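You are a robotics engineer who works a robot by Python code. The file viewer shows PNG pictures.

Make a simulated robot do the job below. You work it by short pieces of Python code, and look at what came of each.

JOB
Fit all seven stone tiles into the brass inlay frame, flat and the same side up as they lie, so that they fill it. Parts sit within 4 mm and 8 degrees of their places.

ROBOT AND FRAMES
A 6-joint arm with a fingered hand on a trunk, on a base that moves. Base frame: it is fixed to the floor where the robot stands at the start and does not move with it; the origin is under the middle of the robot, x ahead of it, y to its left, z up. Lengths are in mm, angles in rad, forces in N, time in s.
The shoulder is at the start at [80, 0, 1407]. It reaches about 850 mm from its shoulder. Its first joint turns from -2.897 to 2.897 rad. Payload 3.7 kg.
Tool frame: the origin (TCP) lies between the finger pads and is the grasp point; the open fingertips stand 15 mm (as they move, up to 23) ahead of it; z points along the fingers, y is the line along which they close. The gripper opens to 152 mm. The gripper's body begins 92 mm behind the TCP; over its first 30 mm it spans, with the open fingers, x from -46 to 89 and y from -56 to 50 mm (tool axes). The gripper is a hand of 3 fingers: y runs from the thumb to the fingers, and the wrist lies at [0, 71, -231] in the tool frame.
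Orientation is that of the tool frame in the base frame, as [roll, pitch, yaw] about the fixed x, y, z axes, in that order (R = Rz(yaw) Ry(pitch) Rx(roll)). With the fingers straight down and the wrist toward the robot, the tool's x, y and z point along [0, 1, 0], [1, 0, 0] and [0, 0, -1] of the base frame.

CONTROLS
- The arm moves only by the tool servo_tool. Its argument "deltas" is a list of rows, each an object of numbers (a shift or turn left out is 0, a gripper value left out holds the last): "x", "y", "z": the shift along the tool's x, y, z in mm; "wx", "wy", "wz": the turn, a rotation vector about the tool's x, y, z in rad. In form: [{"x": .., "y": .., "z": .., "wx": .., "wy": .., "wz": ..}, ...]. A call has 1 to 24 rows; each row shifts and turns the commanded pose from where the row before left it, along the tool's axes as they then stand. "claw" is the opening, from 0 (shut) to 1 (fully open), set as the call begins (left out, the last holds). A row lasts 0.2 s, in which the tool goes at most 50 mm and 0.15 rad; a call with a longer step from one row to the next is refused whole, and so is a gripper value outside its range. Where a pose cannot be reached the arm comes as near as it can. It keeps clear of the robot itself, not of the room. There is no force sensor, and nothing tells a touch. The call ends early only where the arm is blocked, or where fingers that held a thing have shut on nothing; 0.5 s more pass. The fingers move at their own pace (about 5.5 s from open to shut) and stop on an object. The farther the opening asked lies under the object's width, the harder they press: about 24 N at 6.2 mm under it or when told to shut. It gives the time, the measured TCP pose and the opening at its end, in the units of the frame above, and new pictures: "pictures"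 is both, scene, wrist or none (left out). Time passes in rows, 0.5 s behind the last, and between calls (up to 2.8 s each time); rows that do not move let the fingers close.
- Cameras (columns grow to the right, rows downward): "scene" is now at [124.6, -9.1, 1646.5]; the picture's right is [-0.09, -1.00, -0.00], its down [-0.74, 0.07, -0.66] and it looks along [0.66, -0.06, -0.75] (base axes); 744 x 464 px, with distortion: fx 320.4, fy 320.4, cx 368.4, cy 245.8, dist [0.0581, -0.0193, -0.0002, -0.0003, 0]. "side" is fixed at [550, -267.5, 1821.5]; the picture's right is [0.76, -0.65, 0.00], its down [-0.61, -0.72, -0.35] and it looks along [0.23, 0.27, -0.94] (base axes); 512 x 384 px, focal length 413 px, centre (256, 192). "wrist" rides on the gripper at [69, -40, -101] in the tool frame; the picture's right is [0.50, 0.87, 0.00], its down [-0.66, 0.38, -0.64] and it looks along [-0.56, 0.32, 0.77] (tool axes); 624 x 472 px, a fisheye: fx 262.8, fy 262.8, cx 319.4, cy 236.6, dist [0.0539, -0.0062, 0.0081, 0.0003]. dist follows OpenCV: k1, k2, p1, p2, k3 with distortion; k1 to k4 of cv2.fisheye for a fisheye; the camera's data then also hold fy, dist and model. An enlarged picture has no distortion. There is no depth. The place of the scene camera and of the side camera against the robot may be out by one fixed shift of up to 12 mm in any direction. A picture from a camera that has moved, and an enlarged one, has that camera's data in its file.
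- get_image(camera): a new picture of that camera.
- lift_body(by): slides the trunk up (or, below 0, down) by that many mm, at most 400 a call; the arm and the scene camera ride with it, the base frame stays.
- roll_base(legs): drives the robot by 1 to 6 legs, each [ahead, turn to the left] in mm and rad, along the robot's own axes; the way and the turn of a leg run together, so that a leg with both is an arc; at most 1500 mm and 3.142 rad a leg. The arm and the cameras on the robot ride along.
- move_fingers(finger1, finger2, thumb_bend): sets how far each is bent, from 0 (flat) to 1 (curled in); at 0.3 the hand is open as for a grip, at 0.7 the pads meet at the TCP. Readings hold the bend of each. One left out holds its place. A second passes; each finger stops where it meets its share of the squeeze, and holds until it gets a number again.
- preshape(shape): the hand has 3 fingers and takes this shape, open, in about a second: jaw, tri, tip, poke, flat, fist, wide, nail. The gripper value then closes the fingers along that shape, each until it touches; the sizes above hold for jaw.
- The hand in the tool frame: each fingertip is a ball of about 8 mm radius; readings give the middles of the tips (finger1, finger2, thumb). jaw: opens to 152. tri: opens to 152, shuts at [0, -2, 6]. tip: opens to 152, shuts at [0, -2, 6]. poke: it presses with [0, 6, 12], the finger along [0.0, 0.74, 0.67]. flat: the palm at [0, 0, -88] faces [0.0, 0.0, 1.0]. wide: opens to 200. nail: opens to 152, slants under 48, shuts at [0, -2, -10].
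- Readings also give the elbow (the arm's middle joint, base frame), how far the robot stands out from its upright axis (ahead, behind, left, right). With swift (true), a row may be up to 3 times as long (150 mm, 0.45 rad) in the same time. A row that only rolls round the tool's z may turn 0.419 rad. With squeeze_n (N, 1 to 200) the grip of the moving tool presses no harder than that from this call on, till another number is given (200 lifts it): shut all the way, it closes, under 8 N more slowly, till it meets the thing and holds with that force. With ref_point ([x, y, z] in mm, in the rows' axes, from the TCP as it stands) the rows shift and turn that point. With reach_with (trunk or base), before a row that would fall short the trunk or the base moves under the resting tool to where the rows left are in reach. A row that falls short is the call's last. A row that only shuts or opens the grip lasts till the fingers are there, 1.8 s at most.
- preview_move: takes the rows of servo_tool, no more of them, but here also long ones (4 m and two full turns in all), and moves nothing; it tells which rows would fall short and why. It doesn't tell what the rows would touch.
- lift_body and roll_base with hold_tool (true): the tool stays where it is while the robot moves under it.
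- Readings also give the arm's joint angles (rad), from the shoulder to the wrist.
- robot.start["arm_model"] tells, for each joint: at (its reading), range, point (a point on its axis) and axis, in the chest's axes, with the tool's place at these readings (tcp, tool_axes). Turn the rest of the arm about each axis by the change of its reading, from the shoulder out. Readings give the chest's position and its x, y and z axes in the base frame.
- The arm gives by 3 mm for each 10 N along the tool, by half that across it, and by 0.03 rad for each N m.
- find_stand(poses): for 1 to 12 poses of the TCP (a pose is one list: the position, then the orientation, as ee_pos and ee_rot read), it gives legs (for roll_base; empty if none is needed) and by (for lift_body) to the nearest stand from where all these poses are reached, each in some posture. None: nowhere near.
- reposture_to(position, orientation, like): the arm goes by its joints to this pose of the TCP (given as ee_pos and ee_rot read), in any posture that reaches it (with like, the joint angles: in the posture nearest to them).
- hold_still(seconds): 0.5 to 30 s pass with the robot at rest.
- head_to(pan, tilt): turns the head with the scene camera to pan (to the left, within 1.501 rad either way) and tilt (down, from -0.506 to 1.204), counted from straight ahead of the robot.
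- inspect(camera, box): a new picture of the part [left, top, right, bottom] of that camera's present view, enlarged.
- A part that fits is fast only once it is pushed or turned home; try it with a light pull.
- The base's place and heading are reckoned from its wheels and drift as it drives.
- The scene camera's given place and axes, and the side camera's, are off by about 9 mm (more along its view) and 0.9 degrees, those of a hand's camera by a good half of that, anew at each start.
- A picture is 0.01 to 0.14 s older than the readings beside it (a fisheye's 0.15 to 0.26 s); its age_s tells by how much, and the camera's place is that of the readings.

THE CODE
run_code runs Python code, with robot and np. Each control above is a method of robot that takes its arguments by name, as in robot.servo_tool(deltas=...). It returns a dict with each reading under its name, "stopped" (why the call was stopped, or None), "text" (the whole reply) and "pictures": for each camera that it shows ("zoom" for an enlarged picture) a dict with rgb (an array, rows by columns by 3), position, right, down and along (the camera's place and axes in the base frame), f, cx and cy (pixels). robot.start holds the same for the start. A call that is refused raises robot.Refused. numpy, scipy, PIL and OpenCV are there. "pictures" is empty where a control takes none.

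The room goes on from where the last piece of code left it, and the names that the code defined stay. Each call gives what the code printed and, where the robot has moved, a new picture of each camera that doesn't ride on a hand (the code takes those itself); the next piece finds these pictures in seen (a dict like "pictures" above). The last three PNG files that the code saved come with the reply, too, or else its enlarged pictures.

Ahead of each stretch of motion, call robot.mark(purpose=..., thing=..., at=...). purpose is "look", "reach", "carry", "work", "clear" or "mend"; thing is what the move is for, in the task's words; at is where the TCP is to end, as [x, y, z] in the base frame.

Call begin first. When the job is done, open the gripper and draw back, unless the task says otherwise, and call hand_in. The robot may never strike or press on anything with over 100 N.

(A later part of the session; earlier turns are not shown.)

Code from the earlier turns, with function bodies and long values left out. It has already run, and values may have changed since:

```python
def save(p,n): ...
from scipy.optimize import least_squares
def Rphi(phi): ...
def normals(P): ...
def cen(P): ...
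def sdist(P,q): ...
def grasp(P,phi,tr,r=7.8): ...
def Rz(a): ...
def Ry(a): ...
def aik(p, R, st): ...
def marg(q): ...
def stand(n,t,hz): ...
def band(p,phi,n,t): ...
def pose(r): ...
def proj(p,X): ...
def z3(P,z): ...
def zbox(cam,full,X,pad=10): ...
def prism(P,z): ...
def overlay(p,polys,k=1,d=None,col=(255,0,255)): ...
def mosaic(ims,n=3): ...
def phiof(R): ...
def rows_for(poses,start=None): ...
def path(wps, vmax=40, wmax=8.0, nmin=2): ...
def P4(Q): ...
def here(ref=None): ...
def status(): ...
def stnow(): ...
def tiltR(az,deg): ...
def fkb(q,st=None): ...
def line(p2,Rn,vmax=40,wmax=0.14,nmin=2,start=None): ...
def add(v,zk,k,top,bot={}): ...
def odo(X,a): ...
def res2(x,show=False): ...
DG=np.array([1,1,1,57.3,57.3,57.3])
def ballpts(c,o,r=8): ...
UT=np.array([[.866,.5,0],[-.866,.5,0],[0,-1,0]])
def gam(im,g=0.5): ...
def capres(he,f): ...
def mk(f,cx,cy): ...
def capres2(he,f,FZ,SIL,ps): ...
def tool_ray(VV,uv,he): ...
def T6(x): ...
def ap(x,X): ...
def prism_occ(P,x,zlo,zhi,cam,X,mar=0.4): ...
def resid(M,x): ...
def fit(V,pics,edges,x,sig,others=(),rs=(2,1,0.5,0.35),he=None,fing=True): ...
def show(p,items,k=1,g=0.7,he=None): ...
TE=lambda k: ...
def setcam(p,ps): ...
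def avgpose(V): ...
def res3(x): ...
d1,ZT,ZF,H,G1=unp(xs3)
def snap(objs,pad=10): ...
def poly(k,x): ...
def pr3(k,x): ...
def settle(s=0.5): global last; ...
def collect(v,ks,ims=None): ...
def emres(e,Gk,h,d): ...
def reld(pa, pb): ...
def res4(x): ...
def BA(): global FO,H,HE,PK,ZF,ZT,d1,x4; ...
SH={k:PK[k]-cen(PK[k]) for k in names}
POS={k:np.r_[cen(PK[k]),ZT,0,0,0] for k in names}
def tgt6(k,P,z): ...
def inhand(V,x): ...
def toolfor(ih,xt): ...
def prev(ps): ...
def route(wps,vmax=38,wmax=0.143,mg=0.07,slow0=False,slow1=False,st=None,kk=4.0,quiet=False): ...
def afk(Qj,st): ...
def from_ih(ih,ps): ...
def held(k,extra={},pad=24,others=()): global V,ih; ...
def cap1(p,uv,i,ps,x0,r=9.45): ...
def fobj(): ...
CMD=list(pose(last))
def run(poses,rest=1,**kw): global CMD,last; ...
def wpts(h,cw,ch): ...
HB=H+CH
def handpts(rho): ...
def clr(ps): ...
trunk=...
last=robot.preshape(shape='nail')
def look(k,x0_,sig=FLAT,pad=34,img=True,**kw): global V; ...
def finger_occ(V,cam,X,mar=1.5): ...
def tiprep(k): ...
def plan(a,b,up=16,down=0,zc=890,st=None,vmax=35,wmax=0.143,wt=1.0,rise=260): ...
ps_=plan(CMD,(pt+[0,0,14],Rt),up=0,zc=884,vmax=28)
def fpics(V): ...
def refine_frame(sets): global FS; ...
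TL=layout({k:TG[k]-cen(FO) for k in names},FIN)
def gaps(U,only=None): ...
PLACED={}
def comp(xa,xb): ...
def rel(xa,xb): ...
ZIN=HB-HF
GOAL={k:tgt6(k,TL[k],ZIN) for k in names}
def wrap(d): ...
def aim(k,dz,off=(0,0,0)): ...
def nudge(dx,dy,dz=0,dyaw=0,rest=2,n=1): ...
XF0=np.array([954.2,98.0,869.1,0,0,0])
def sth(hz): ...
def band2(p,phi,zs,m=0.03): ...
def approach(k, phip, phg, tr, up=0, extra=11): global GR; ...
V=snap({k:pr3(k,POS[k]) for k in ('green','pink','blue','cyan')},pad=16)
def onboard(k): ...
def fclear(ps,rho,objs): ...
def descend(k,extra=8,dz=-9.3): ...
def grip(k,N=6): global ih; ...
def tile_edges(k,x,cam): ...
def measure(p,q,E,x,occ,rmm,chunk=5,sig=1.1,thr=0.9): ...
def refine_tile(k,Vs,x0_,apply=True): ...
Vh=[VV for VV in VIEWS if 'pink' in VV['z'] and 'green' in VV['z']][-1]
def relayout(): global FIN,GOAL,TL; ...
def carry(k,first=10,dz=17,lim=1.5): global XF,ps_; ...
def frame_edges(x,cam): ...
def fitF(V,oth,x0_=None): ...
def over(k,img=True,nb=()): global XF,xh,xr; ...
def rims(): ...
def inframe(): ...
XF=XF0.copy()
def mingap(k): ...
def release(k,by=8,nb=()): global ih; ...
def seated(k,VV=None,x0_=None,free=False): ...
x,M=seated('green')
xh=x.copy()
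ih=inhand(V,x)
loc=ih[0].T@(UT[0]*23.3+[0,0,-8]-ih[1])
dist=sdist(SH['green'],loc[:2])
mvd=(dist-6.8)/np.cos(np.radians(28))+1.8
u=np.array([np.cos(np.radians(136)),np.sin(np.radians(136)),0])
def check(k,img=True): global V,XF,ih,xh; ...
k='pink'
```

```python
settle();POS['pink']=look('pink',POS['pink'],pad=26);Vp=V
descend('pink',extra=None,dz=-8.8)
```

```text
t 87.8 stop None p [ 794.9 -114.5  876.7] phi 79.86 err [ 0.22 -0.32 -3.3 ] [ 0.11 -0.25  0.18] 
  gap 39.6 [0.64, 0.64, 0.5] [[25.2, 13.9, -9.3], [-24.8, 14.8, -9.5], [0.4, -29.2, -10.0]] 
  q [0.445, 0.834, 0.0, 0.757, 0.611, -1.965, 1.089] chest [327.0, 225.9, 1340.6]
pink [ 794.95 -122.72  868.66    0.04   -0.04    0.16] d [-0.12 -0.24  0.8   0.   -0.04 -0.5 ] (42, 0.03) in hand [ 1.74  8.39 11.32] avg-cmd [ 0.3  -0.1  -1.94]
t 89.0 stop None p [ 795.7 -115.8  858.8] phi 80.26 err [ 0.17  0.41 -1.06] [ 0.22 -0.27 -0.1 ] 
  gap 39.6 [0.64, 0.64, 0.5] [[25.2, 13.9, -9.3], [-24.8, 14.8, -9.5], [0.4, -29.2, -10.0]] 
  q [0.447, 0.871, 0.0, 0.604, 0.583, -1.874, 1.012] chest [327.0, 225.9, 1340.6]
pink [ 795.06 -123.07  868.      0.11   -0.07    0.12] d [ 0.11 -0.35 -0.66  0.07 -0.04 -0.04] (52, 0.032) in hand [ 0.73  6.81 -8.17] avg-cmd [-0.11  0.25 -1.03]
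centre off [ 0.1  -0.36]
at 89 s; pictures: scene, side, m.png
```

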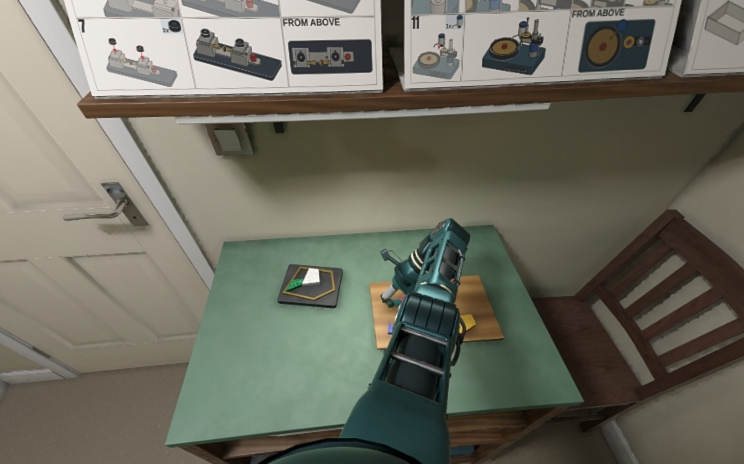

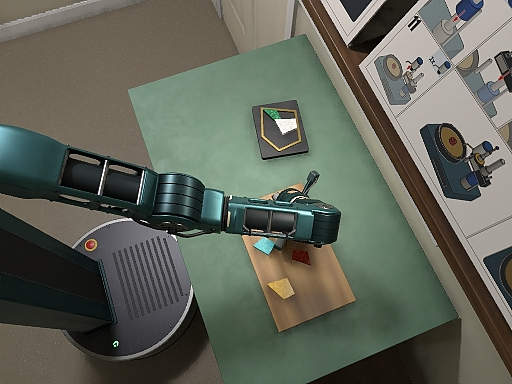

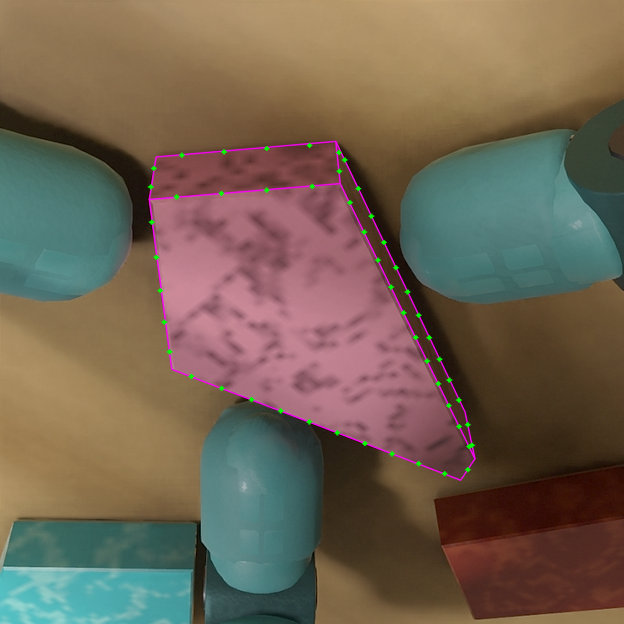

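```python
Vp2=V
def refine_tile(k,Vs,x0_,apply=True):
    sets=[]
    for VV in Vs:
        x,M,s=fit(VV,[VV['z'][k]],TE(k),x0_,[3,3,1.0,0.002,0.002,0.03]);sets.append(([m for m in M if abs(m['r'])<0.4],x,866.8-(VV['avg'][0]-VV['ps'][0])[2]));print('  ',x*DG,s['n'],s['med'])
    P_=SH[k].copy();n=len(P_)
    def f(v):
        P=P_+v[:2*n].reshape(n,2);r=[v[:2*n]/0.15]
        for j,(M,x,zp) in enumerate(sets):
            dx=v[2*n+6*j:2*n+6*j+6];r.append((dx+np.r_[0,0,x[2]-zp,x[3:5],0])/[2,2,0.6,0.0015,0.0015,0.02]);R,t=T6(x+dx);e=[]
            for m in M:
                ty,i=m['tag'][:2];X=np.r_[P[i],-H*m['s']] if ty=='v' else np.r_[P[i]+(P[(i+1)%n]-P[i])*m['s'],-H*(ty=='b')]
                z=(proj(m['q'],R@X+t)[0]-m['uv'])@m['n']/m['sc']/0.05*np.sqrt(m['w']);e.append(z/(1+z*z/2)**0.35)
            r.append(e)
        return np.concatenate(r)
    o=least_squares(f,np.zeros(2*n+6*len(sets)));print(k,o.x[:2*n],round(np.std(o.fun),2))
    if apply: SH[k]=P_+o.x[:2*n].reshape(n,2)
refine_tile('pink',[Vh,Vp,Vp2],POS['pink']);relayout()
run(line(CMD[0]+[0.1,-0.3,-1.4],CMD[1],nmin=1),rest=0)
POS['pink'][2]+=0.5
grip('pink',6)
```

```text
[ 795.4  -122.27  864.11    0.12   -0.06   -0.14] 40 0.026
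   [ 794.98 -122.71  868.7     0.1    -0.09    0.14] 42 0.035
   [ 795.08 -123.06  868.03    0.16   -0.1     0.11] 52 0.033
pink [-0.08  0.03 -0.1  -0.16  0.03 -0.06  0.11  0.24  0.04 -0.05] 0.68
gaps [0.45 0.62] rms 0.05303111450307604
t 89.5 stop None p [ 795.8 -116.5  857.7] phi 80.26 err [ 0.17  0.01 -0.76] [ 0.22 -0.27 -0.1 ] 
  gap 39.6 [0.64, 0.64, 0.5] [[25.2, 13.9, -9.3], [-24.8, 14.8, -9.5], [0.4, -29.2, -10.0]] 
  q [0.445, 0.883, 0.0, 0.576, 0.581, -1.861, 1.002] chest [327.0, 225.8, 1340.7]
t 90.9 stop None p [ 795.8 -116.4  857.3] phi 80.26 err [ 0.17  0.11 -1.16] [ 0.22 -0.27 -0.1 ] 
  gap 32.1 [0.68, 0.67, 0.53] [[20.4, 12.0, -10.6], [-21.0, 12.2, -9.8], [0.0, -23.4, -11.3]] 
  q [0.445, 0.883, 0.0, 0.578, 0.581, -1.861, 1.004] chest [327.1, 225.7, 1340.6]
pink [ 794.69 -123.4   869.13   -0.94   -1.63   -0.44] d [-0.37 -0.33  0.62 -1.05 -1.56 -0.57] (36, 0.02) in hand [  0.27   6.92 -10.68] avg-cmd [ 0.19 -0.03 -1.52]
  tip 0 outside 6.5 above -0.7  tip 1 outside 6.9 above -0.4  tip 2 outside 6.7 above 1.1
t 91.8 stop None p [ 795.7 -116.1  864.4] phi 80.26 err [ 0.07  0.41 -2.06] [ 0.22 -0.27 -0.1 ] 
  gap 31.9 [0.68, 0.67, 0.53] [[20.4, 12.0, -10.6], [-21.0, 12.2, -9.8], [0.0, -23.4, -11.3]] 
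  q [0.447, 0.864, 0.0, 0.646, 0.59, -1.902, 1.031] chest [327.1, 225.7, 1340.6]
held pink in hand [  0.17   6.99 -10.46] moved [-0.1   0.07  0.22] [-0.3  -0.09 -0.03] tilt in hand [-1.49 -1.12] {'n': 36, 'med': 0.017, 'sd': array([0.14, 0.08, 0.19, 0.18, 0.23, 0.08])}
  tip 0 outside 6.6 above -0.5  tip 1 outside 6.8 above -0.2  tip 2 outside 6.7 above 1.4
at 92 s; pictures: scene, side, m.png
```

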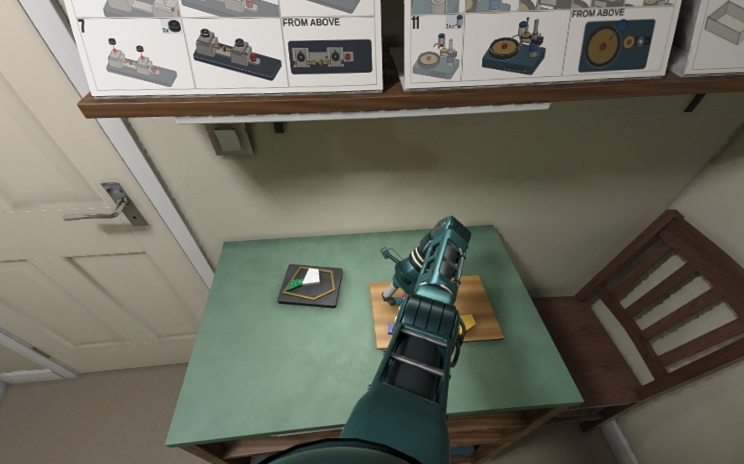

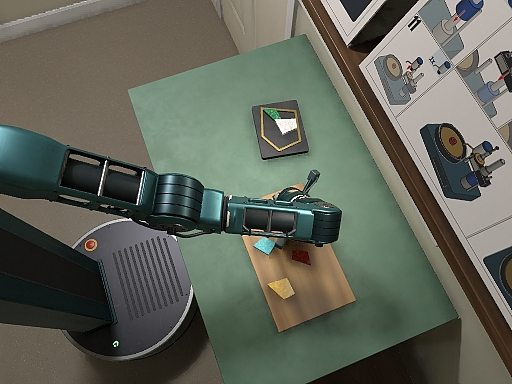

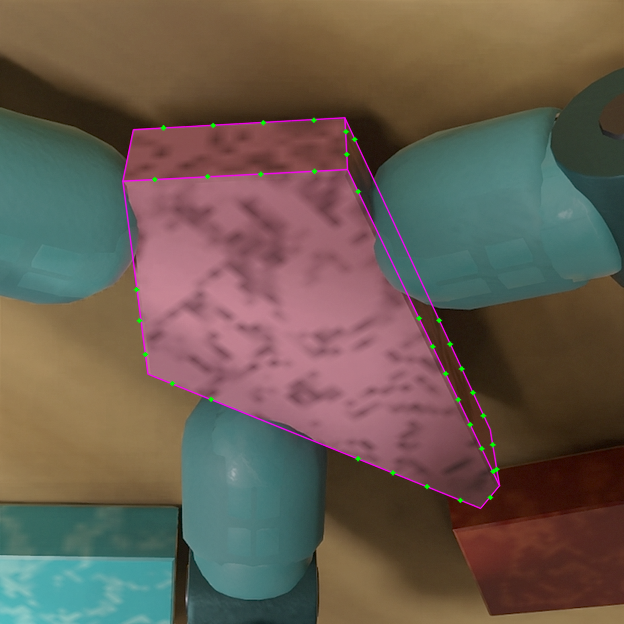

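```python
def carry(k,first=10,dz=17,lim=1.5,up=6):
    global ps_,XF
    pt,Rt=toolfor(ih,comp(XF0,GOAL[k]));ps_=plan(CMD,(pt+[0,0,dz],Rt),up=up,zc=886)
    if not prev(ps_): return
    robot.mark(purpose='carry',thing=k+' stone tile',at=list(map(float,pt)))
    first=max(first,len(ps_)-21);z0=ih[1].copy()
    run(ps_[:first],rest=0);ps_=ps_[first:]
    if last['stopped']: return
    x,M=held(k)
    if len(M)<10 or np.linalg.norm(ih[1]-z0)>lim: save(show(V['z'][k],[(TE(k),x,M)],1),'m.png');print('CHECK');return
    run(ps_,rest=3)
    if last['stopped']: return
    XF=XF0.copy();XF[2]+=CMD[0][2]-last['ee_pos'][2];over(k)
carry('pink')
for dz in (7,5.5,4,3): print(dz,[fclear(aim('pink',dz),r_,inframe()) for r_ in (23.7,27)])
```

```text
rows 31 max tilt 21 min margin 0.07 max n 883 wrist z 1147 end q [-0.18  0.58  0.    1.27 -0.44 -1.27 -2.42] 
 low [867 876 885 890 892 891 890 889 888 888 887 886 886 886 887 888 889 890 891 893 894 895 896 896 897 896 895 892 888 881 878]
every row is in reach
t 94.3 stop None p [898.9 -96.  903.8] phi 146.24 err [-0.39 -0.02 -1.09] [-0.07  0.    0.07] 
  gap 31.8 [0.68, 0.67, 0.54] [[20.4, 12.0, -10.6], [-21.0, 12.2, -9.8], [-0.3, -22.8, -10.3]] 
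  q [0.204, 0.965, 0.0, 0.623, 0.047, -1.929, 0.028] chest [327.2, 225.9, 1340.6]
held pink in hand [  0.35   7.04 -10.36] moved [0.19 0.06 0.1 ] [-0.15 -0.42  0.33] tilt in hand [-1.07 -1.28] {'n': 37, 'med': 0.018, 'sd': array([0.06, 0.17, 0.14, 0.21, 0.21, 0.08])}
t 99.6 stop None p [926.5  67.5 881.1] phi -49.66 err [-0.12 -1.89 -0.48] [-0.1  -0.16 -0.15] 
  gap 31.7 [0.68, 0.67, 0.54] [[20.4, 12.0, -10.6], [-21.0, 12.2, -9.8], [-0.3, -22.8, -10.3]] 
  q [-0.185, 0.574, 0.0, 1.265, -0.447, -1.267, -2.419] chest [327.1, 225.9, 1340.6]
held pink in hand [  0.42   7.4  -10.33] moved [0.06 0.35 0.03] [0.16 0.07 0.19] tilt in hand [-1.13 -1.12] {'n': 38, 'med': 0.017, 'sd': array([0.04, 0.13, 0.16, 0.18, 0.22, 0.08])}
frame [953.96  98.7  868.91   0.09   0.12  -0.44] 131 {'n': 138, 'med': 0.026, 'sd': array([0.03, 0.05, 0.06, 0.04, 0.03, 0.03])}
OFF GOAL [-0.08 -0.74 16.98  0.07 -0.53 -0.18]
  pink-wall2 [-0.12 -0.1 ]  pink-wall3 [0.35 0.53]  pink-wall4 [1.12 1.13]
7 [{'white': 4.6, 'rim2': 3.6, 'rim3': 0.9}, {'white': 4.5, 'rim2': 2.8, 'rim3': 1.6}]
5.5 [{'white': 4.2, 'rim2': 2.3, 'rim3': -0.6}, {'white': 4.1, 'rim2': 1.4, 'rim3': 0.3}]
4 [{'white': 4.0, 'rim2': 1.1, 'rim3': -2.1}, {'white': 3.9, 'rim2': 0.1, 'rim3': -1.0}]
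3 [{'white': 3.9, 'rim2': 0.3, 'rim3': -3.1}, {'white': 3.8, 'rim1': 7.9, 'rim2': -0.8, 'rim3': -1.9}]
at 100 s; pictures: scene, side, m.png
```

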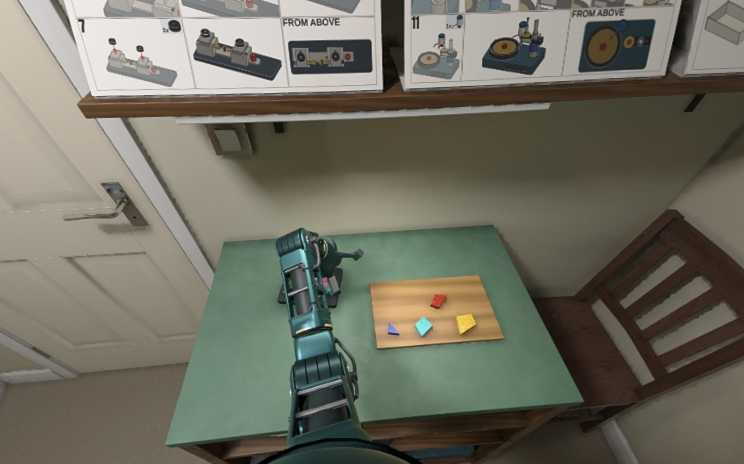

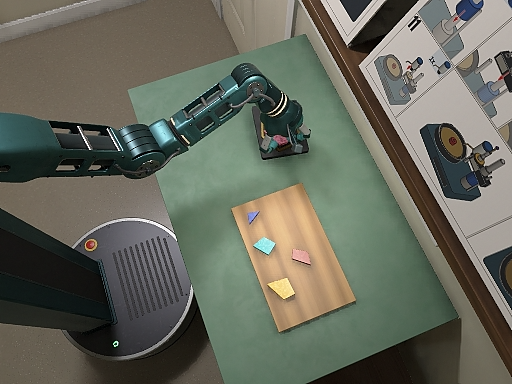

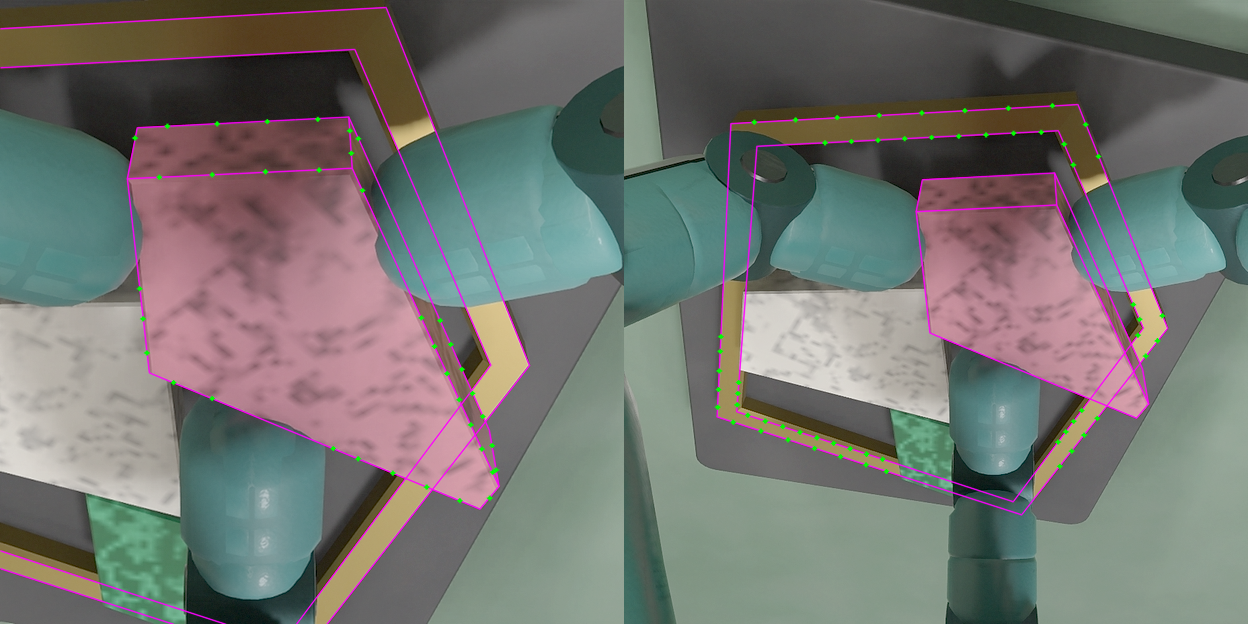

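```python
run(line(*aim('pink',5.2,(-0.25,-0.3,0)),vmax=4.5),rest=3)
over('pink',nb=['white','green'])
```

```text
t 101.3 stop None p [926.9  68.3 869.2] phi -49.60 err [ 0.54 -1.56 -0.55] [ 0.15 -0.46 -0.27] 
  gap 31.7 [0.68, 0.67, 0.54] [[20.4, 12.0, -10.6], [-21.0, 12.2, -9.8], [-0.3, -22.8, -10.3]] 
  q [-0.183, 0.578, 0.0, 1.22, -0.449, -1.237, -2.403] chest [327.1, 225.9, 1340.6]
held pink in hand [  0.45   7.35 -10.46] moved [ 0.03 -0.05 -0.14] [-0.04  0.37  0.03] tilt in hand [-1.5  -1.15] {'n': 38, 'med': 0.018, 'sd': array([0.05, 0.14, 0.17, 0.18, 0.22, 0.09])}
frame [953.51  98.94 869.23   0.02  -0.06  -0.12] 142 {'n': 148, 'med': 0.02, 'sd': array([0.02, 0.04, 0.04, 0.04, 0.03, 0.04])}
   white moved [-0.53 -0.49  0.01  0.02 -0.01  0.79] {'n': 35, 'med': 0.059, 'sd': array([0.04, 0.04, 0.03, 0.03, 0.03, 0.14])}
   green moved [-0.73 -0.58  0.    0.   -0.   -0.97] {'n': 11, 'med': 0.03, 'sd': array([0.08, 0.12, 0.03, 0.03, 0.03, 0.27])}
OFF GOAL [ 0.08 -0.44  5.1   0.11  0.25 -0.56]
  pink-wall2 [0.1  0.26]  pink-wall3 [0.4  0.94]  pink-wall4 [1.15 1.2 ]
at 101 s; pictures: scene, side, m.png
```

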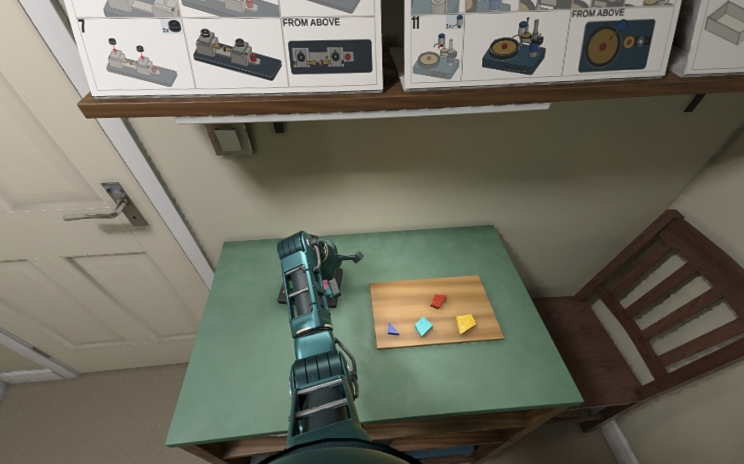

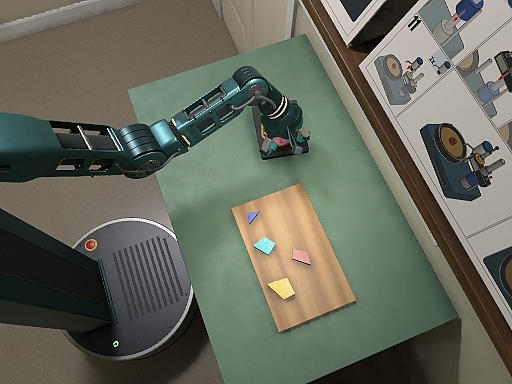

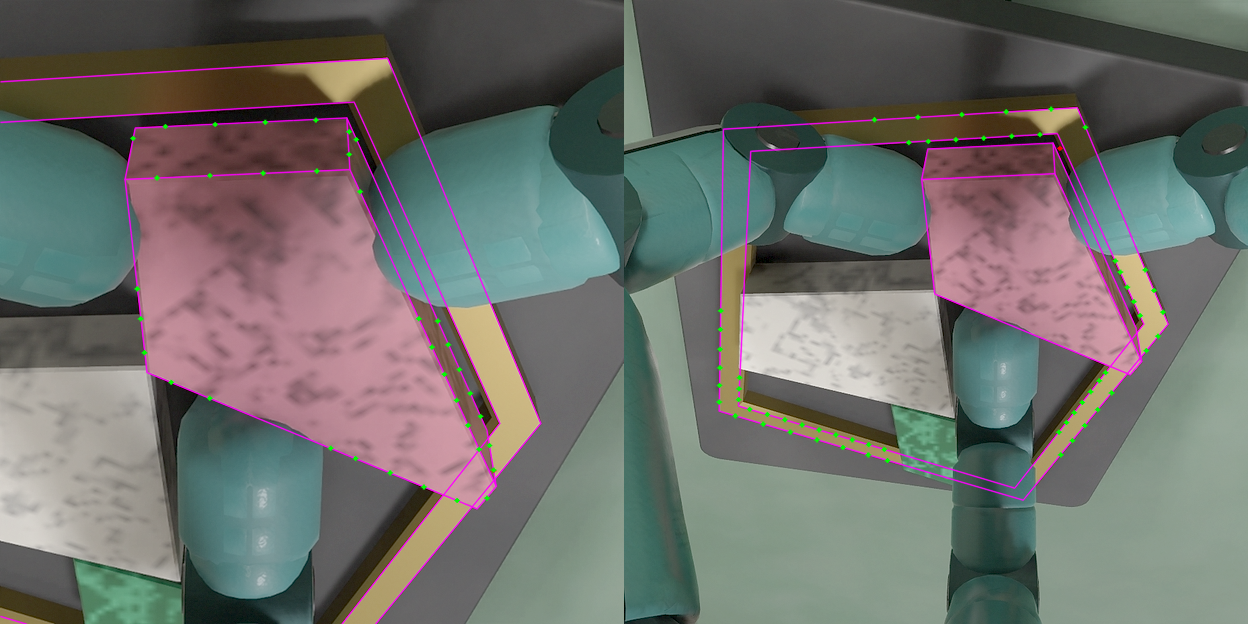

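```python
def release(k,by=8):
    robot.mark(purpose='clear',thing=k+' stone tile',at=list(map(float,CMD[0]+[0,0,14])))
    run([],rest=3,claw=(last['finger_gap']+by)/152);PLACED[k]=np.r_[xr[:2],ZIN,0,0,xr[5]]
def check(k,also=()):
    global V,XF,xh,ih
    V=snap({**{m:pr3(m,comp(XF,PLACED[m])) for m in (k,*also)},**fobj()},pad=20)
    XF,MF,s,good=fitF(V,[(SH[m],comp(XF,v),-HB,0.4) for m,v in PLACED.items()]);print('frame',XF*DG,good,s['n']);ims=[]
    for m in (*also,k):
        xh,M=seated(m,x0_=PLACED[m]);ims.append(show(V['z'][m],[(TE(m),xh,M)],1,0.55))
    ih=inhand(V,xh);tiprep(k);save(mosaic(ims[::-1]),'m.png')
release('pink');check('pink',('white','green'))
```

```text
t 102.8 stop None p [926.9  68.4 869.2] phi -49.60 err [ 0.54 -1.46 -0.55] [ 0.15 -0.46 -0.27] 
  gap 37.3 [0.65, 0.65, 0.51] [[22.7, 13.6, -9.6], [-23.5, 13.4, -10.1], [0.2, -27.7, -11.3]] 
  q [-0.183, 0.578, 0.0, 1.22, -0.449, -1.237, -2.403] chest [327.1, 225.9, 1340.6]
frame [953.51  98.89 869.26   0.03  -0.03  -0.11] 151 159
white flat fit [-0.08 -1.07  0.    0.02 -0.    0.74] 41 0.055 | free [ 0.04 -0.89 -0.18  0.32 -0.13  0.72] 0.008 [0.1  0.13 0.14 0.12 0.18 0.18]
  white-yellow [0.97 0.28]  white-red [1.48 1.09]  white-green [1.74 1.21]  white-cyan [-0.29 -0.84]  white-wall1 [ 0.24 -0.09]
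green flat fit [-1.08  0.36  0.    0.    0.   -2.19] 8 0.007 | free [-1.07  0.36  0.    0.01  0.01 -2.2 ] 0.007 [1.26 2.31 1.56 2.44 2.2  0.88]
  white-green [1.1  0.32]  red-green [2.47 1.28]  green-blue [-1.21  0.45]  green-wall0 [0.13 1.45]  green-wall4 [0.03 0.18]
pink flat fit [0.55 0.01 0.01 0.01 0.   0.01] 31 0.025 | free [ 0.5  -0.11  0.18  0.13  0.11  0.03] 0.005 [0.06 0.17 0.21 0.21 0.28 0.11]
  yellow-pink [-0.01  0.07]  pink-cyan [-0.15 -0.01]  pink-wall2 [0.83 0.77]  pink-wall3 [1.11 1.12]  pink-wall4 [1.07 1.07]
  tip 0 outside 9.5 above 3.5  tip 1 outside 9.0 above 5.2  tip 2 outside 10.4 above 6.5
at 103 s; pictures: scene, side, m.png
```

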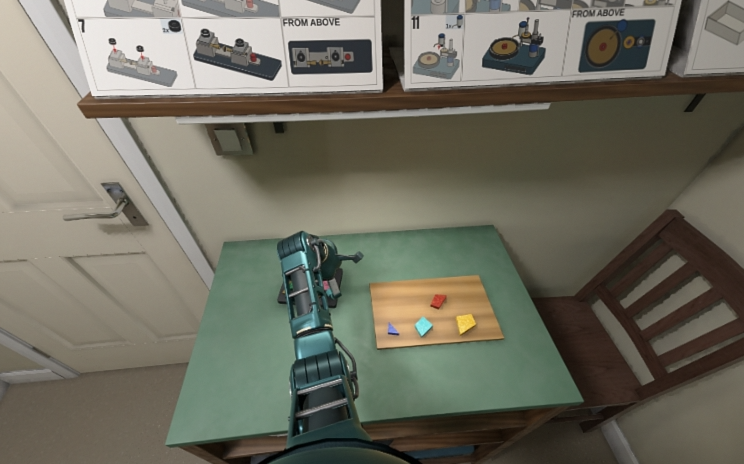

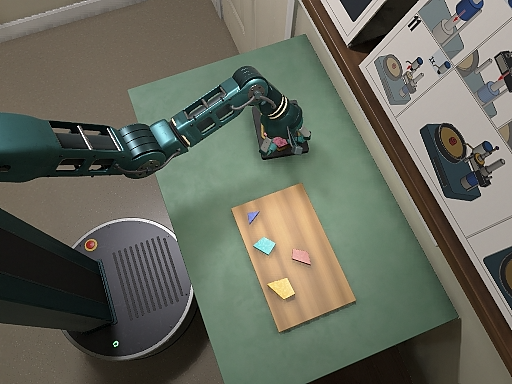

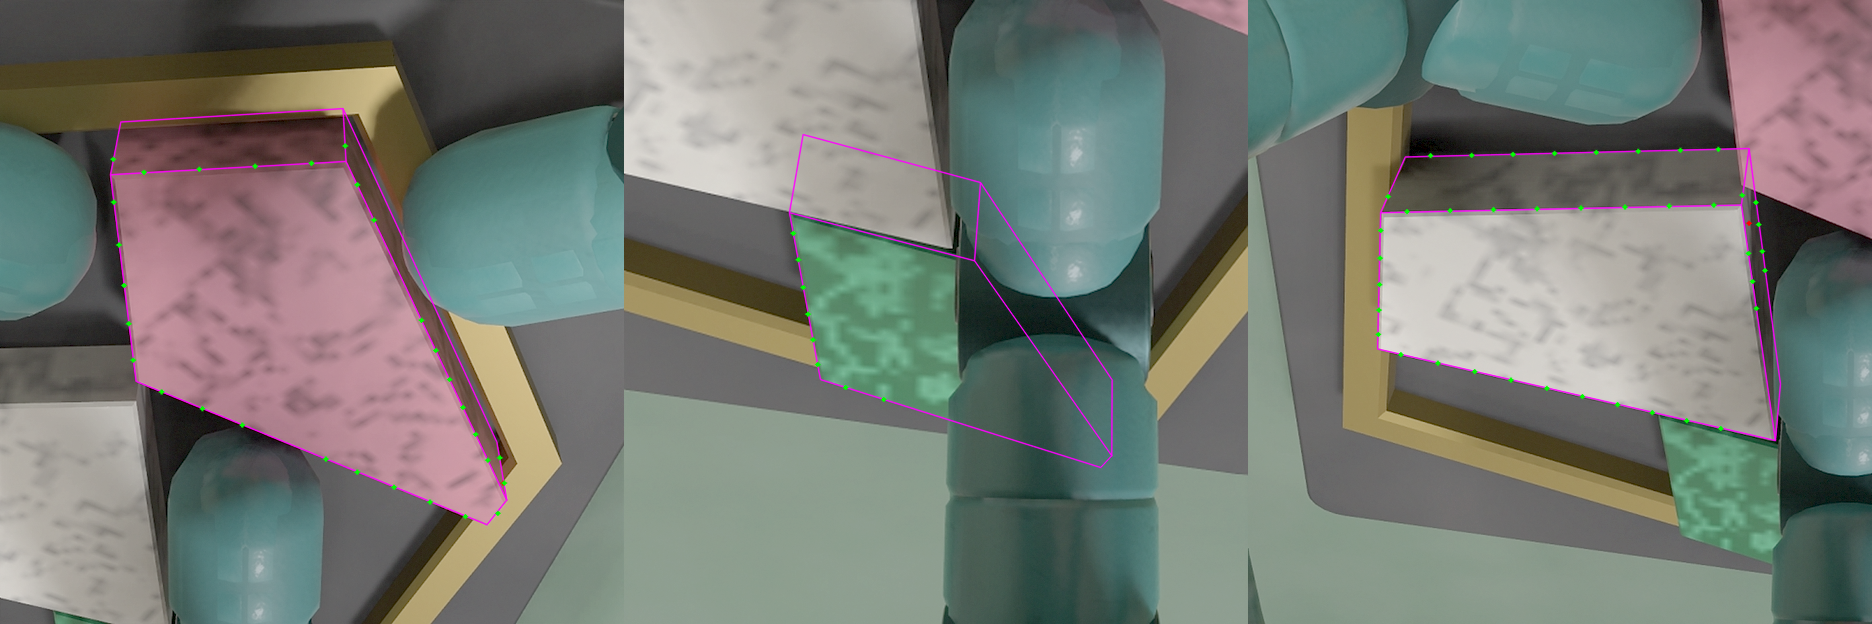

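```python
def tipd(k,rho=None):
    rho=rho or np.mean([np.array(last['fingertips'][i])@UT[i] for i in range(3)]);T=V['ps'][0]+(UT*rho+[0,0,-8])@V['ps'][1].T;P=poly(k,comp(XF,PLACED[k]))
    return np.array([sdist(P[:,:2],t[:2]) for t in T]),T[:,2]-P[0,2]
def shove(az,d,k,dz=0.0,v=1.8):
    u=np.array([np.cos(np.radians(az)),np.sin(np.radians(az)),0]);p=CMD[0]+u*d+[0,0,dz]
    robot.mark(purpose='work',thing=k+' stone tile',at=list(map(float,p)));run(line(p,CMD[1],vmax=v,nmin=1),rest=2)
print(tipd('pink'),tipd('white'))
shove(200,3.9,'pink')
check('pink',('white',));print(tipd('pink'),tipd('white'))
```

```text
(array([ 9.97,  8.99, 10.02]), array([1.93, 3.11, 3.17])) (array([44.91, 11.96, 27.36]), array([1.9 , 3.09, 3.15]))
t 103.9 stop None p [924.9  67.5 868.8] phi -49.66 err [ 2.21 -1.03 -0.95] [ 0.15 -0.46 -0.32] 
  gap 39.8 [0.65, 0.65, 0.51] [[24.1, 14.0, -9.3], [-23.5, 13.4, -10.1], [0.2, -27.1, -10.5]] 
  q [-0.182, 0.567, 0.0, 1.239, -0.447, -1.243, -2.409] chest [327.1, 225.9, 1340.6]
frame [952.74  98.22 869.1    0.06  -0.03  -0.13] 157 166
white flat fit [-0.13 -1.03  0.01  0.02 -0.01  0.73] 45 0.047 | free [-0.14 -1.03  0.04  0.35 -0.02  0.83] 0.013 [0.08 0.11 0.12 0.11 0.15 0.14]
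  white-yellow [0.92 0.23]  white-red [1.47 1.09]  white-green [1.1  0.31]  white-cyan [-0.26 -0.81]  white-wall1 [ 0.3  -0.03]
pink flat fit [ 0.29 -0.21  0.01  0.01  0.    0.17] 29 0.018 | free [ 0.25 -0.33  0.16  0.1   0.16  0.21] 0.005 [0.07 0.21 0.26 0.24 0.29 0.12]
  yellow-pink [0.29 0.51]  pink-cyan [0.05 0.11]  pink-wall2 [0.6  0.47]  pink-wall3 [0.89 0.74]  pink-wall4 [0.97 0.96]
  tip 0 outside 13.5 above 3.4  tip 1 outside 6.8 above 5.4  tip 2 outside 7.5 above 5.8
(array([12.92,  6.99,  7.83]), array([2.1 , 3.32, 3.35])) (array([48.11, 14.46, 28.97]), array([2.07, 3.28, 3.32]))
at 104 s; pictures: scene, side, m.png
```

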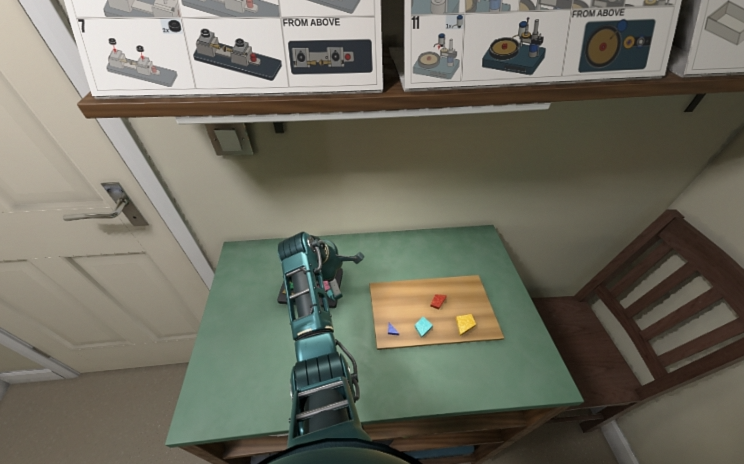

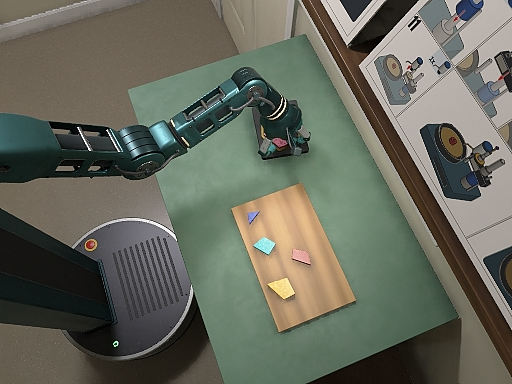

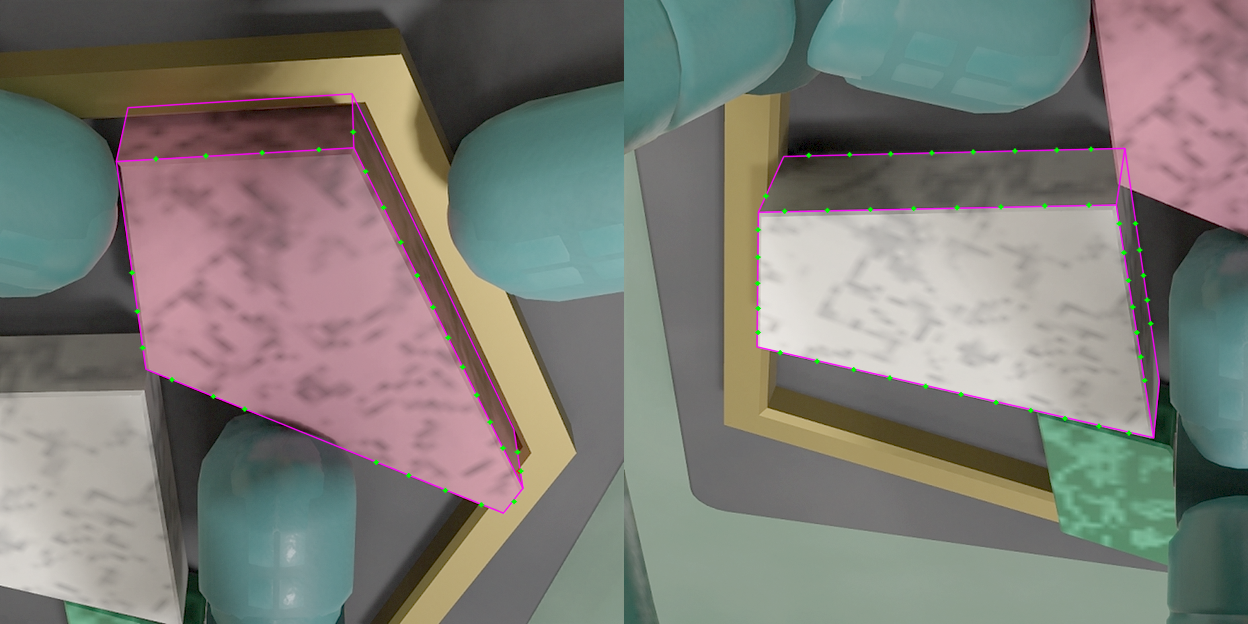

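```python
shove(188,1.3,'pink')
check('pink');print(tipd('pink'))
```

```text
t 104.6 stop None p [921.9  67.4 868.1] phi -49.66 err [ 0.5  -0.95 -1.65] [ 0.15 -0.46 -0.32] 
  gap 39.6 [0.65, 0.65, 0.51] [[24.1, 14.0, -9.3], [-23.5, 13.4, -10.1], [0.2, -27.1, -10.5]] 
  q [-0.18, 0.56, 0.0, 1.251, -0.445, -1.248, -2.412] chest [327.2, 225.9, 1340.7]
frame [953.46  98.19 869.09   0.03  -0.09  -0.13] 157 162
pink flat fit [-0.59 -0.67  0.01  0.01 -0.    0.02] 28 0.034 | free [-0.67 -0.87  0.28  0.09  0.2   0.08] 0.005 [0.07 0.21 0.26 0.23 0.3  0.11]
  yellow-pink [1.28 1.38]  pink-cyan [0.75 0.87]  pink-wall2 [-0.1  -0.17]  pink-wall3 [-0.08 -0.09]  pink-wall4 [0.62 0.62]
  tip 0 outside 14.6 above 3.4  tip 1 outside 6.1 above 5.4  tip 2 outside 6.3 above 5.9
(array([14.  ,  6.33,  6.7 ]), array([2.07, 3.33, 3.39]))
at 105 s; pictures: scene, side, m.png
```

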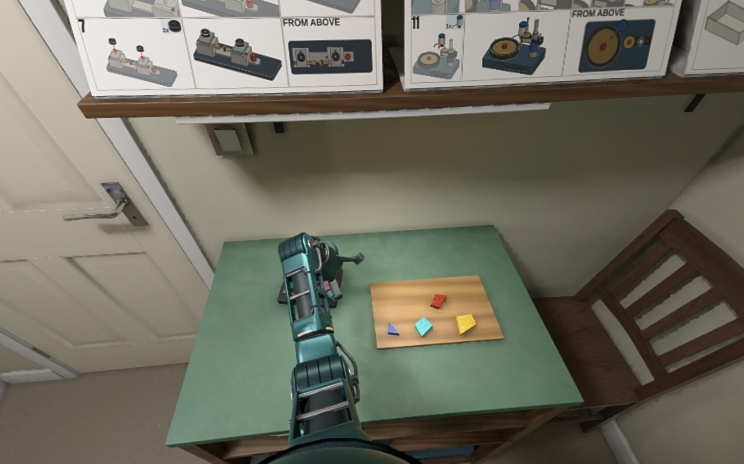

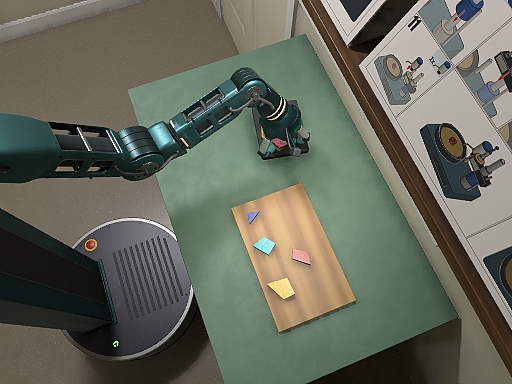

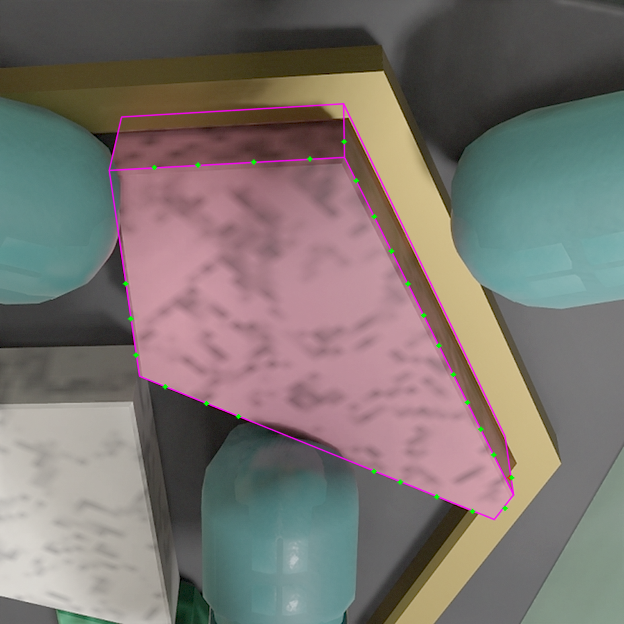

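```python
k='red'
for phg in (261,264,267):
    dth=np.degrees(GOAL[k][5]-POS[k][5]);g=grasp(poly(k,POS[k])[:,:2],phg-dth,(0,1,2),6.5);print(phg,g['dev'],g['mar'],fclear((np.r_[g['c'],857.7],Rphi(phg-dth)),g['rho']+4,onboard(k)))
    for hz in (1270,1280,1290):
        print('  ',hz,[None if q is None else q[[3,5]] for q in [aik([*g['c'],z],Rphi(phg+120-dth),sth(hz)) for z in (857,866,878)]])
# true landscape of the three-finger closure, corners included
def closure(P,ph,c0,r=6.5):
    a=np.radians(ph+np.array([0,-120,-240]));U=np.c_[np.cos(a),np.sin(a)]
    def sd(q):
        n,u,L=normals(P);s=np.clip(((q-P)*u).sum(1),0,L);c=P+u*s[:,None];d=np.linalg.norm(q-c,axis=1);i=d.argmin();return d[i]*(1 if ((q-P)*n).sum(1).max()>0 else -1),i,min(s[i],L[i]-s[i]),(q-c[i])/d[i]
    o=least_squares(lambda v:[sd(v[:2]+v[2]*u)[0]-r for u in U],np.r_[c0,26]);res=[sd(o.x[:2]+o.x[2]*u) for u in U]
    return o.x,[int(r_[1]) for r_ in res],np.array([r_[2] for r_ in res]),np.array([np.degrees(np.arcsin(u[0]*r_[3][1]-u[1]*r_[3][0])) for u,r_ in zip(U,res)])
for k in ('red','cyan'):
    print(k)
    for ph in range(240,360,6):
        v,e,m_,dv=closure(TL[k],ph,cen(TL[k]));print('  ',ph,'rho %.2f'%v[2],e,m_.round(1),dv.round())
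```

```text
261 [-30.09  22.63  22.65] [14.82 15.05 14.09] {}
   1270 [array([ 0.43, -1.95]), array([ 0.51, -2.  ]), array([ 0.58, -2.05])]
   1280 [None, array([ 0.42, -1.95]), array([ 0.52, -2.01])]
   1290 [None, None, array([ 0.44, -1.96])]
264 [-33.09  19.63  19.65] [13.1  14.14 14.34] {}
   1270 [array([ 0.52, -1.97]), array([ 0.58, -2.01]), array([ 0.64, -2.06])]
   1280 [array([ 0.44, -1.92]), array([ 0.51, -1.97]), array([ 0.59, -2.02])]
   1290 [None, array([ 0.42, -1.91]), array([ 0.53, -1.98])]
267 [-36.09  16.63  16.65] [11.37 12.3  14.59] {}
   1270 [array([ 0.59, -1.98]), array([ 0.64, -2.01]), array([ 0.69, -2.05])]
   1280 [array([ 0.53, -1.93]), array([ 0.59, -1.97]), array([ 0.65, -2.02])]
   1290 [array([ 0.44, -1.88]), array([ 0.52, -1.93]), array([ 0.6 , -1.98])]
red
   240 rho 23.07 [0, 1, 2] [ 7.9  1.7 12.3] [-9. 44. 44.]
   246 rho 22.34 [0, 1, 2] [11.6  5.7 12.8] [-15.  38.  38.]
   252 rho 21.89 [0, 1, 2] [15.2  9.5 13.3] [-21.  32.  32.]
   258 rho 21.69 [0, 1, 2] [16.5 13.2 13.8] [-27.  26.  26.]
   264 rho 21.73 [0, 1, 2] [13.1 14.1 14.3] [-33.  20.  20.]
   270 rho 22.01 [0, 1, 2] [ 9.6 10.4 14.8] [-39.  14.  14.]
   276 rho 22.55 [0, 1, 2] [ 6.   6.6 15.4] [-45.   8.   8.]
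   282 rho 23.38 [0, 1, 2] [ 2.1  2.5 15.9] [-51.   2.   2.]
   288 rho 24.37 [3, 0, 2] [ 0.   0.  16.6] [-40.  12.  -4.]
   294 rho 24.39 [3, 0, 2] [ 0.   0.  17.1] [-11.  41. -10.]
   300 rho 23.55 [3, 0, 2] [ 0.   1.4 18.5] [ 20.  51. -16.]
   306 rho 22.98 [3, 0, 2] [ 3.4  3.  21.2] [ 19.  45. -22.]
   312 rho 22.67 [3, 0, 2] [ 7.2  4.5 21.9] [ 13.  39. -28.]
   318 rho 22.62 [3, 0, 2] [10.9  6.  19.3] [  7.  33. -34.]
   324 rho 22.82 [3, 0, 2] [ 8.3  7.5 16.6] [  1.  27. -40.]
   330 rho 23.28 [3, 0, 2] [ 4.4  9.  13.9] [ -5.  21. -46.]
   336 rho 24.02 [3, 0, 2] [ 0.4 10.6 11. ] [-11.  15. -52.]
   342 rho 25.26 [2, 0, 2] [ 0.  10.5  5.9] [ 25.   9. -58.]
   348 rho 25.28 [2, 0, 1] [7.8 2.7 0. ] [56.  3. -4.]
   354 rho 24.08 [2, 0, 1] [11.2  4.3  0. ] [50. -3. 28.]
cyan
   240 rho 26.97 [0, 2, 3] [15.6  2.3  2.6] [ 16. -46. -35.]
   246 rho 27.90 [0, 2, 3] [12.8  1.   0. ] [ 10. -52. -22.]
   252 rho 28.86 [0, 1, 3] [11.2  0.   0. ] [  4. -33.  14.]
   258 rho 28.52 [0, 1, 3] [10.2  0.   0. ] [-2.  1. 47.]
   264 rho 27.30 [0, 1, 2] [8.  2.1 2.3] [-8. 19. 50.]
   270 rho 26.41 [0, 1, 2] [5.6 6.4 5. ] [-14.  13.  44.]
   276 rho 25.85 [0, 1, 2] [ 3.3 10.6  7.6] [-20.   7.  38.]
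   282 rho 25.58 [0, 1, 2] [ 1.1 14.6 10. ] [-26.   1.  32.]
   288 rho 25.55 [0, 1, 2] [ 0.  13.8 12.5] [-23.  -5.  26.]
   294 rho 25.54 [0, 1, 2] [ 0.  10.2 15.4] [-13. -11.  20.]
   300 rho 25.59 [3, 1, 2] [ 0.   6.7 18.5] [ -4. -17.  14.]
   306 rho 25.75 [3, 1, 2] [ 0.   3.5 20.4] [  5. -23.   8.]
   312 rho 25.98 [3, 1, 2] [ 0.2  0.5 16.8] [ 13. -29.   2.]
   318 rho 26.25 [3, 0, 2] [ 2.4  0.  13.2] [  7. -15.  -4.]
   324 rho 26.42 [3, 0, 2] [ 5.2  0.  10.1] [  1.   0. -10.]
   330 rho 26.53 [3, 0, 2] [8.5 0.  7.5] [ -5.  16. -16.]
   336 rho 26.43 [3, 0, 2] [12.5  0.   5.8] [-11.  38. -22.]
   342 rho 26.13 [3, 0, 2] [16.   3.7  4.9] [-17.  34. -28.]
   348 rho 26.11 [3, 0, 2] [11.6  7.6  4. ] [-23.  28. -34.]
   354 rho 26.39 [3, 0, 2] [ 7.2 11.5  3.2] [-29.  22. -40.]
at 105 s; pictures: none, as the robot has not moved
```

```python
def approach(k,phip,phg,tr,pre=(),up=0,extra=10,dtr=0,tilt=0,zh=880.,gf=None):
    global GR
    dth=np.degrees(GOAL[k][5]-POS[k][5]);GR=dict(k=k,phip=phip,phg=phg,tr=tr);g=gnow(k)
    az=np.degrees(np.arctan2(g['c'][1]-199,g['c'][0]-403));pre=[(CMD[0]+d,CMD[1]) for d in pre]
    ps=pre+plan(pre[-1] if pre else CMD,(np.r_[g['c'],zh-dtr],tiltR(az,tilt)@Rphi(phip-dth)),up=up,zc=890,vmax=40)
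    if prev(ps):
        robot.mark(purpose='reach',thing=k+' stone tile',at=[float(g['c'][0]),float(g['c'][1]),857.0])
        op=min(47,2*(g['rho']-8)+extra)
        run(ps,rest=0 if dtr else 3,**({} if pre and op<last['finger_gap'] else dict(claw=op/152)))
        if dtr: trunk(dtr)
        POS[k]=look(k,POS[k],pad=26)
def gnow(k):
    dth=np.degrees(GOAL[k][5]-POS[k][5]);P=poly(k,POS[k])[:,:2];v,e,m_,dv=closure(P,GR['phg']-dth,cen(P));return dict(c=v[:2],rho=v[2],e=e,mar=m_,dev=dv)
def descend(k,extra=8,dz=-9.7):
    dth=np.degrees(GOAL[k][5]-POS[k][5]);g=gnow(k);print(g)
    run(line([*g['c'],POS[k][2]+dz],Rphi(GR['phip']-dth),vmax=8),rest=3,**({} if extra is None else dict(claw=min(47,2*(g['rho']-8)+extra)/152)))
    POS[k]=look(k,POS[k],[3,3,1.5,0.002,0.002,0.05]);print('centre off',gnow(k)['c']-CMD[0][:2])
approach('red',26,266,(0,1,2),pre=[(2,0.5,1.0),(3,0.8,7),(3,0.8,15)],dtr=-56,tilt=5,zh=881.)
```

```text
rows 16 max tilt 5 min margin -0.05 max n 851 wrist z 1170 end q [ 0.36  0.89  0.    0.88 -0.63 -2.06 -1.12] 
 low [888 901 908 912 916 917 919 920 921 921 922 923 925 927 929 931]
would fall short: row 18, 19 (row 18: joint 5 at its end (1 is at the shoulder); short by 16.0 mm and 0.105 rad; the last pose is in reach with the trunk moved by 50.0 mm; with reach_with the robot looks for a place from which the rows are in reach)
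at 105 s; pictures: scene, side
```

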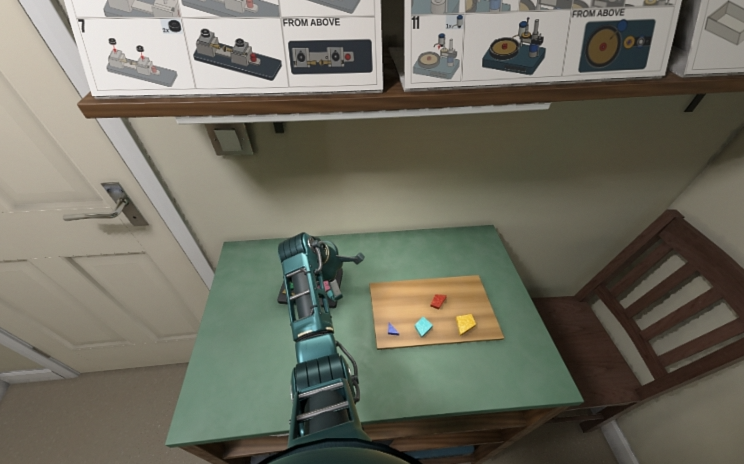

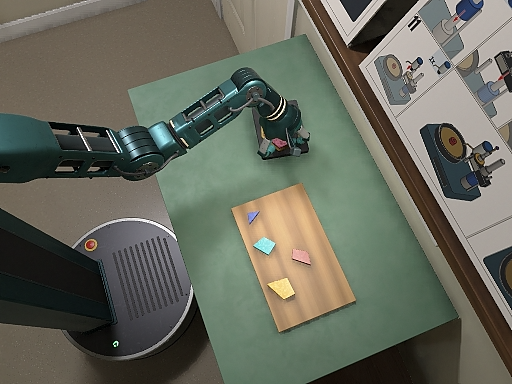

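```python
def approach(k,phip,phg,pre=(),up=0,extra=10,dtr=0,out=0,zh=880.):
    global GR
    dth=np.degrees(GOAL[k][5]-POS[k][5]);GR=dict(k=k,phip=phip,phg=phg);g=gnow(k)
    u=g['c']-[403,199];u/=np.linalg.norm(u);pre=[(CMD[0]+d,CMD[1]) for d in pre]
    ps=pre+plan(pre[-1] if pre else CMD,(np.r_[g['c']+u*out,zh-dtr],Rphi(phip-dth)),up=up,zc=890,vmax=40)
    if prev(ps):
        robot.mark(purpose='reach',thing=k+' stone tile',at=[float(g['c'][0]),float(g['c'][1]),857.0])
        op=min(47,2*(g['rho']-8)+extra)
        run(ps,rest=0 if dtr else 3,**({} if pre and op<last['finger_gap'] else dict(claw=op/152)))
        if dtr: trunk(dtr)
        POS[k]=look(k,POS[k],pad=26)
approach('red',26,266,pre=[(2,0.5,1.0),(3,0.8,7),(3,0.8,15)],dtr=-57,out=4,zh=879.)
```

```text
rows 16 max tilt 2 min margin 0.03 max n 853 wrist z 1166 end q [ 0.36  1.04  0.    0.55 -0.59 -1.98 -1.06] 
 low [888 901 907 911 913 915 915 916 916 917 918 920 922 926 931 934]
every row is in reach
t 109.0 stop None p [ 769.1 -191.   934.5] phi -167.38 err [-0.1  -0.81 -1.5 ] [-0.04 -0.1   0.03] 
  gap 39.6 [0.65, 0.65, 0.51] [[24.1, 14.0, -9.3], [-23.5, 13.4, -10.1], [0.3, -27.9, -10.2]] 
  q [0.365, 1.033, 0.0, 0.553, -0.593, -1.976, -1.061] chest [327.1, 225.8, 1340.6]
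t 110.2 stop None p [ 769.2 -189.6  878.2] phi -167.50 err [-0.    0.59 -0.8 ] [-0.12 -0.24 -0.08] 
  gap 39.6 [0.65, 0.65, 0.51] [[24.1, 14.0, -9.3], [-23.5, 13.4, -10.1], [0.3, -27.9, -10.2]] 
  q [0.365, 1.033, 0.0, 0.557, -0.593, -1.979, -1.061] chest [325.7, 225.2, 1284.1]
red [ 762.38 -185.69  869.07    0.09    0.04   -0.29] d [-0.84  0.73  2.27  0.09  0.04 -0.29] (34, 0.084) in hand [ 5.9  -5.72  9.89] avg-cmd [ 0.13  0.06 -0.81]
at 110 s; pictures: scene, side, m.png
```

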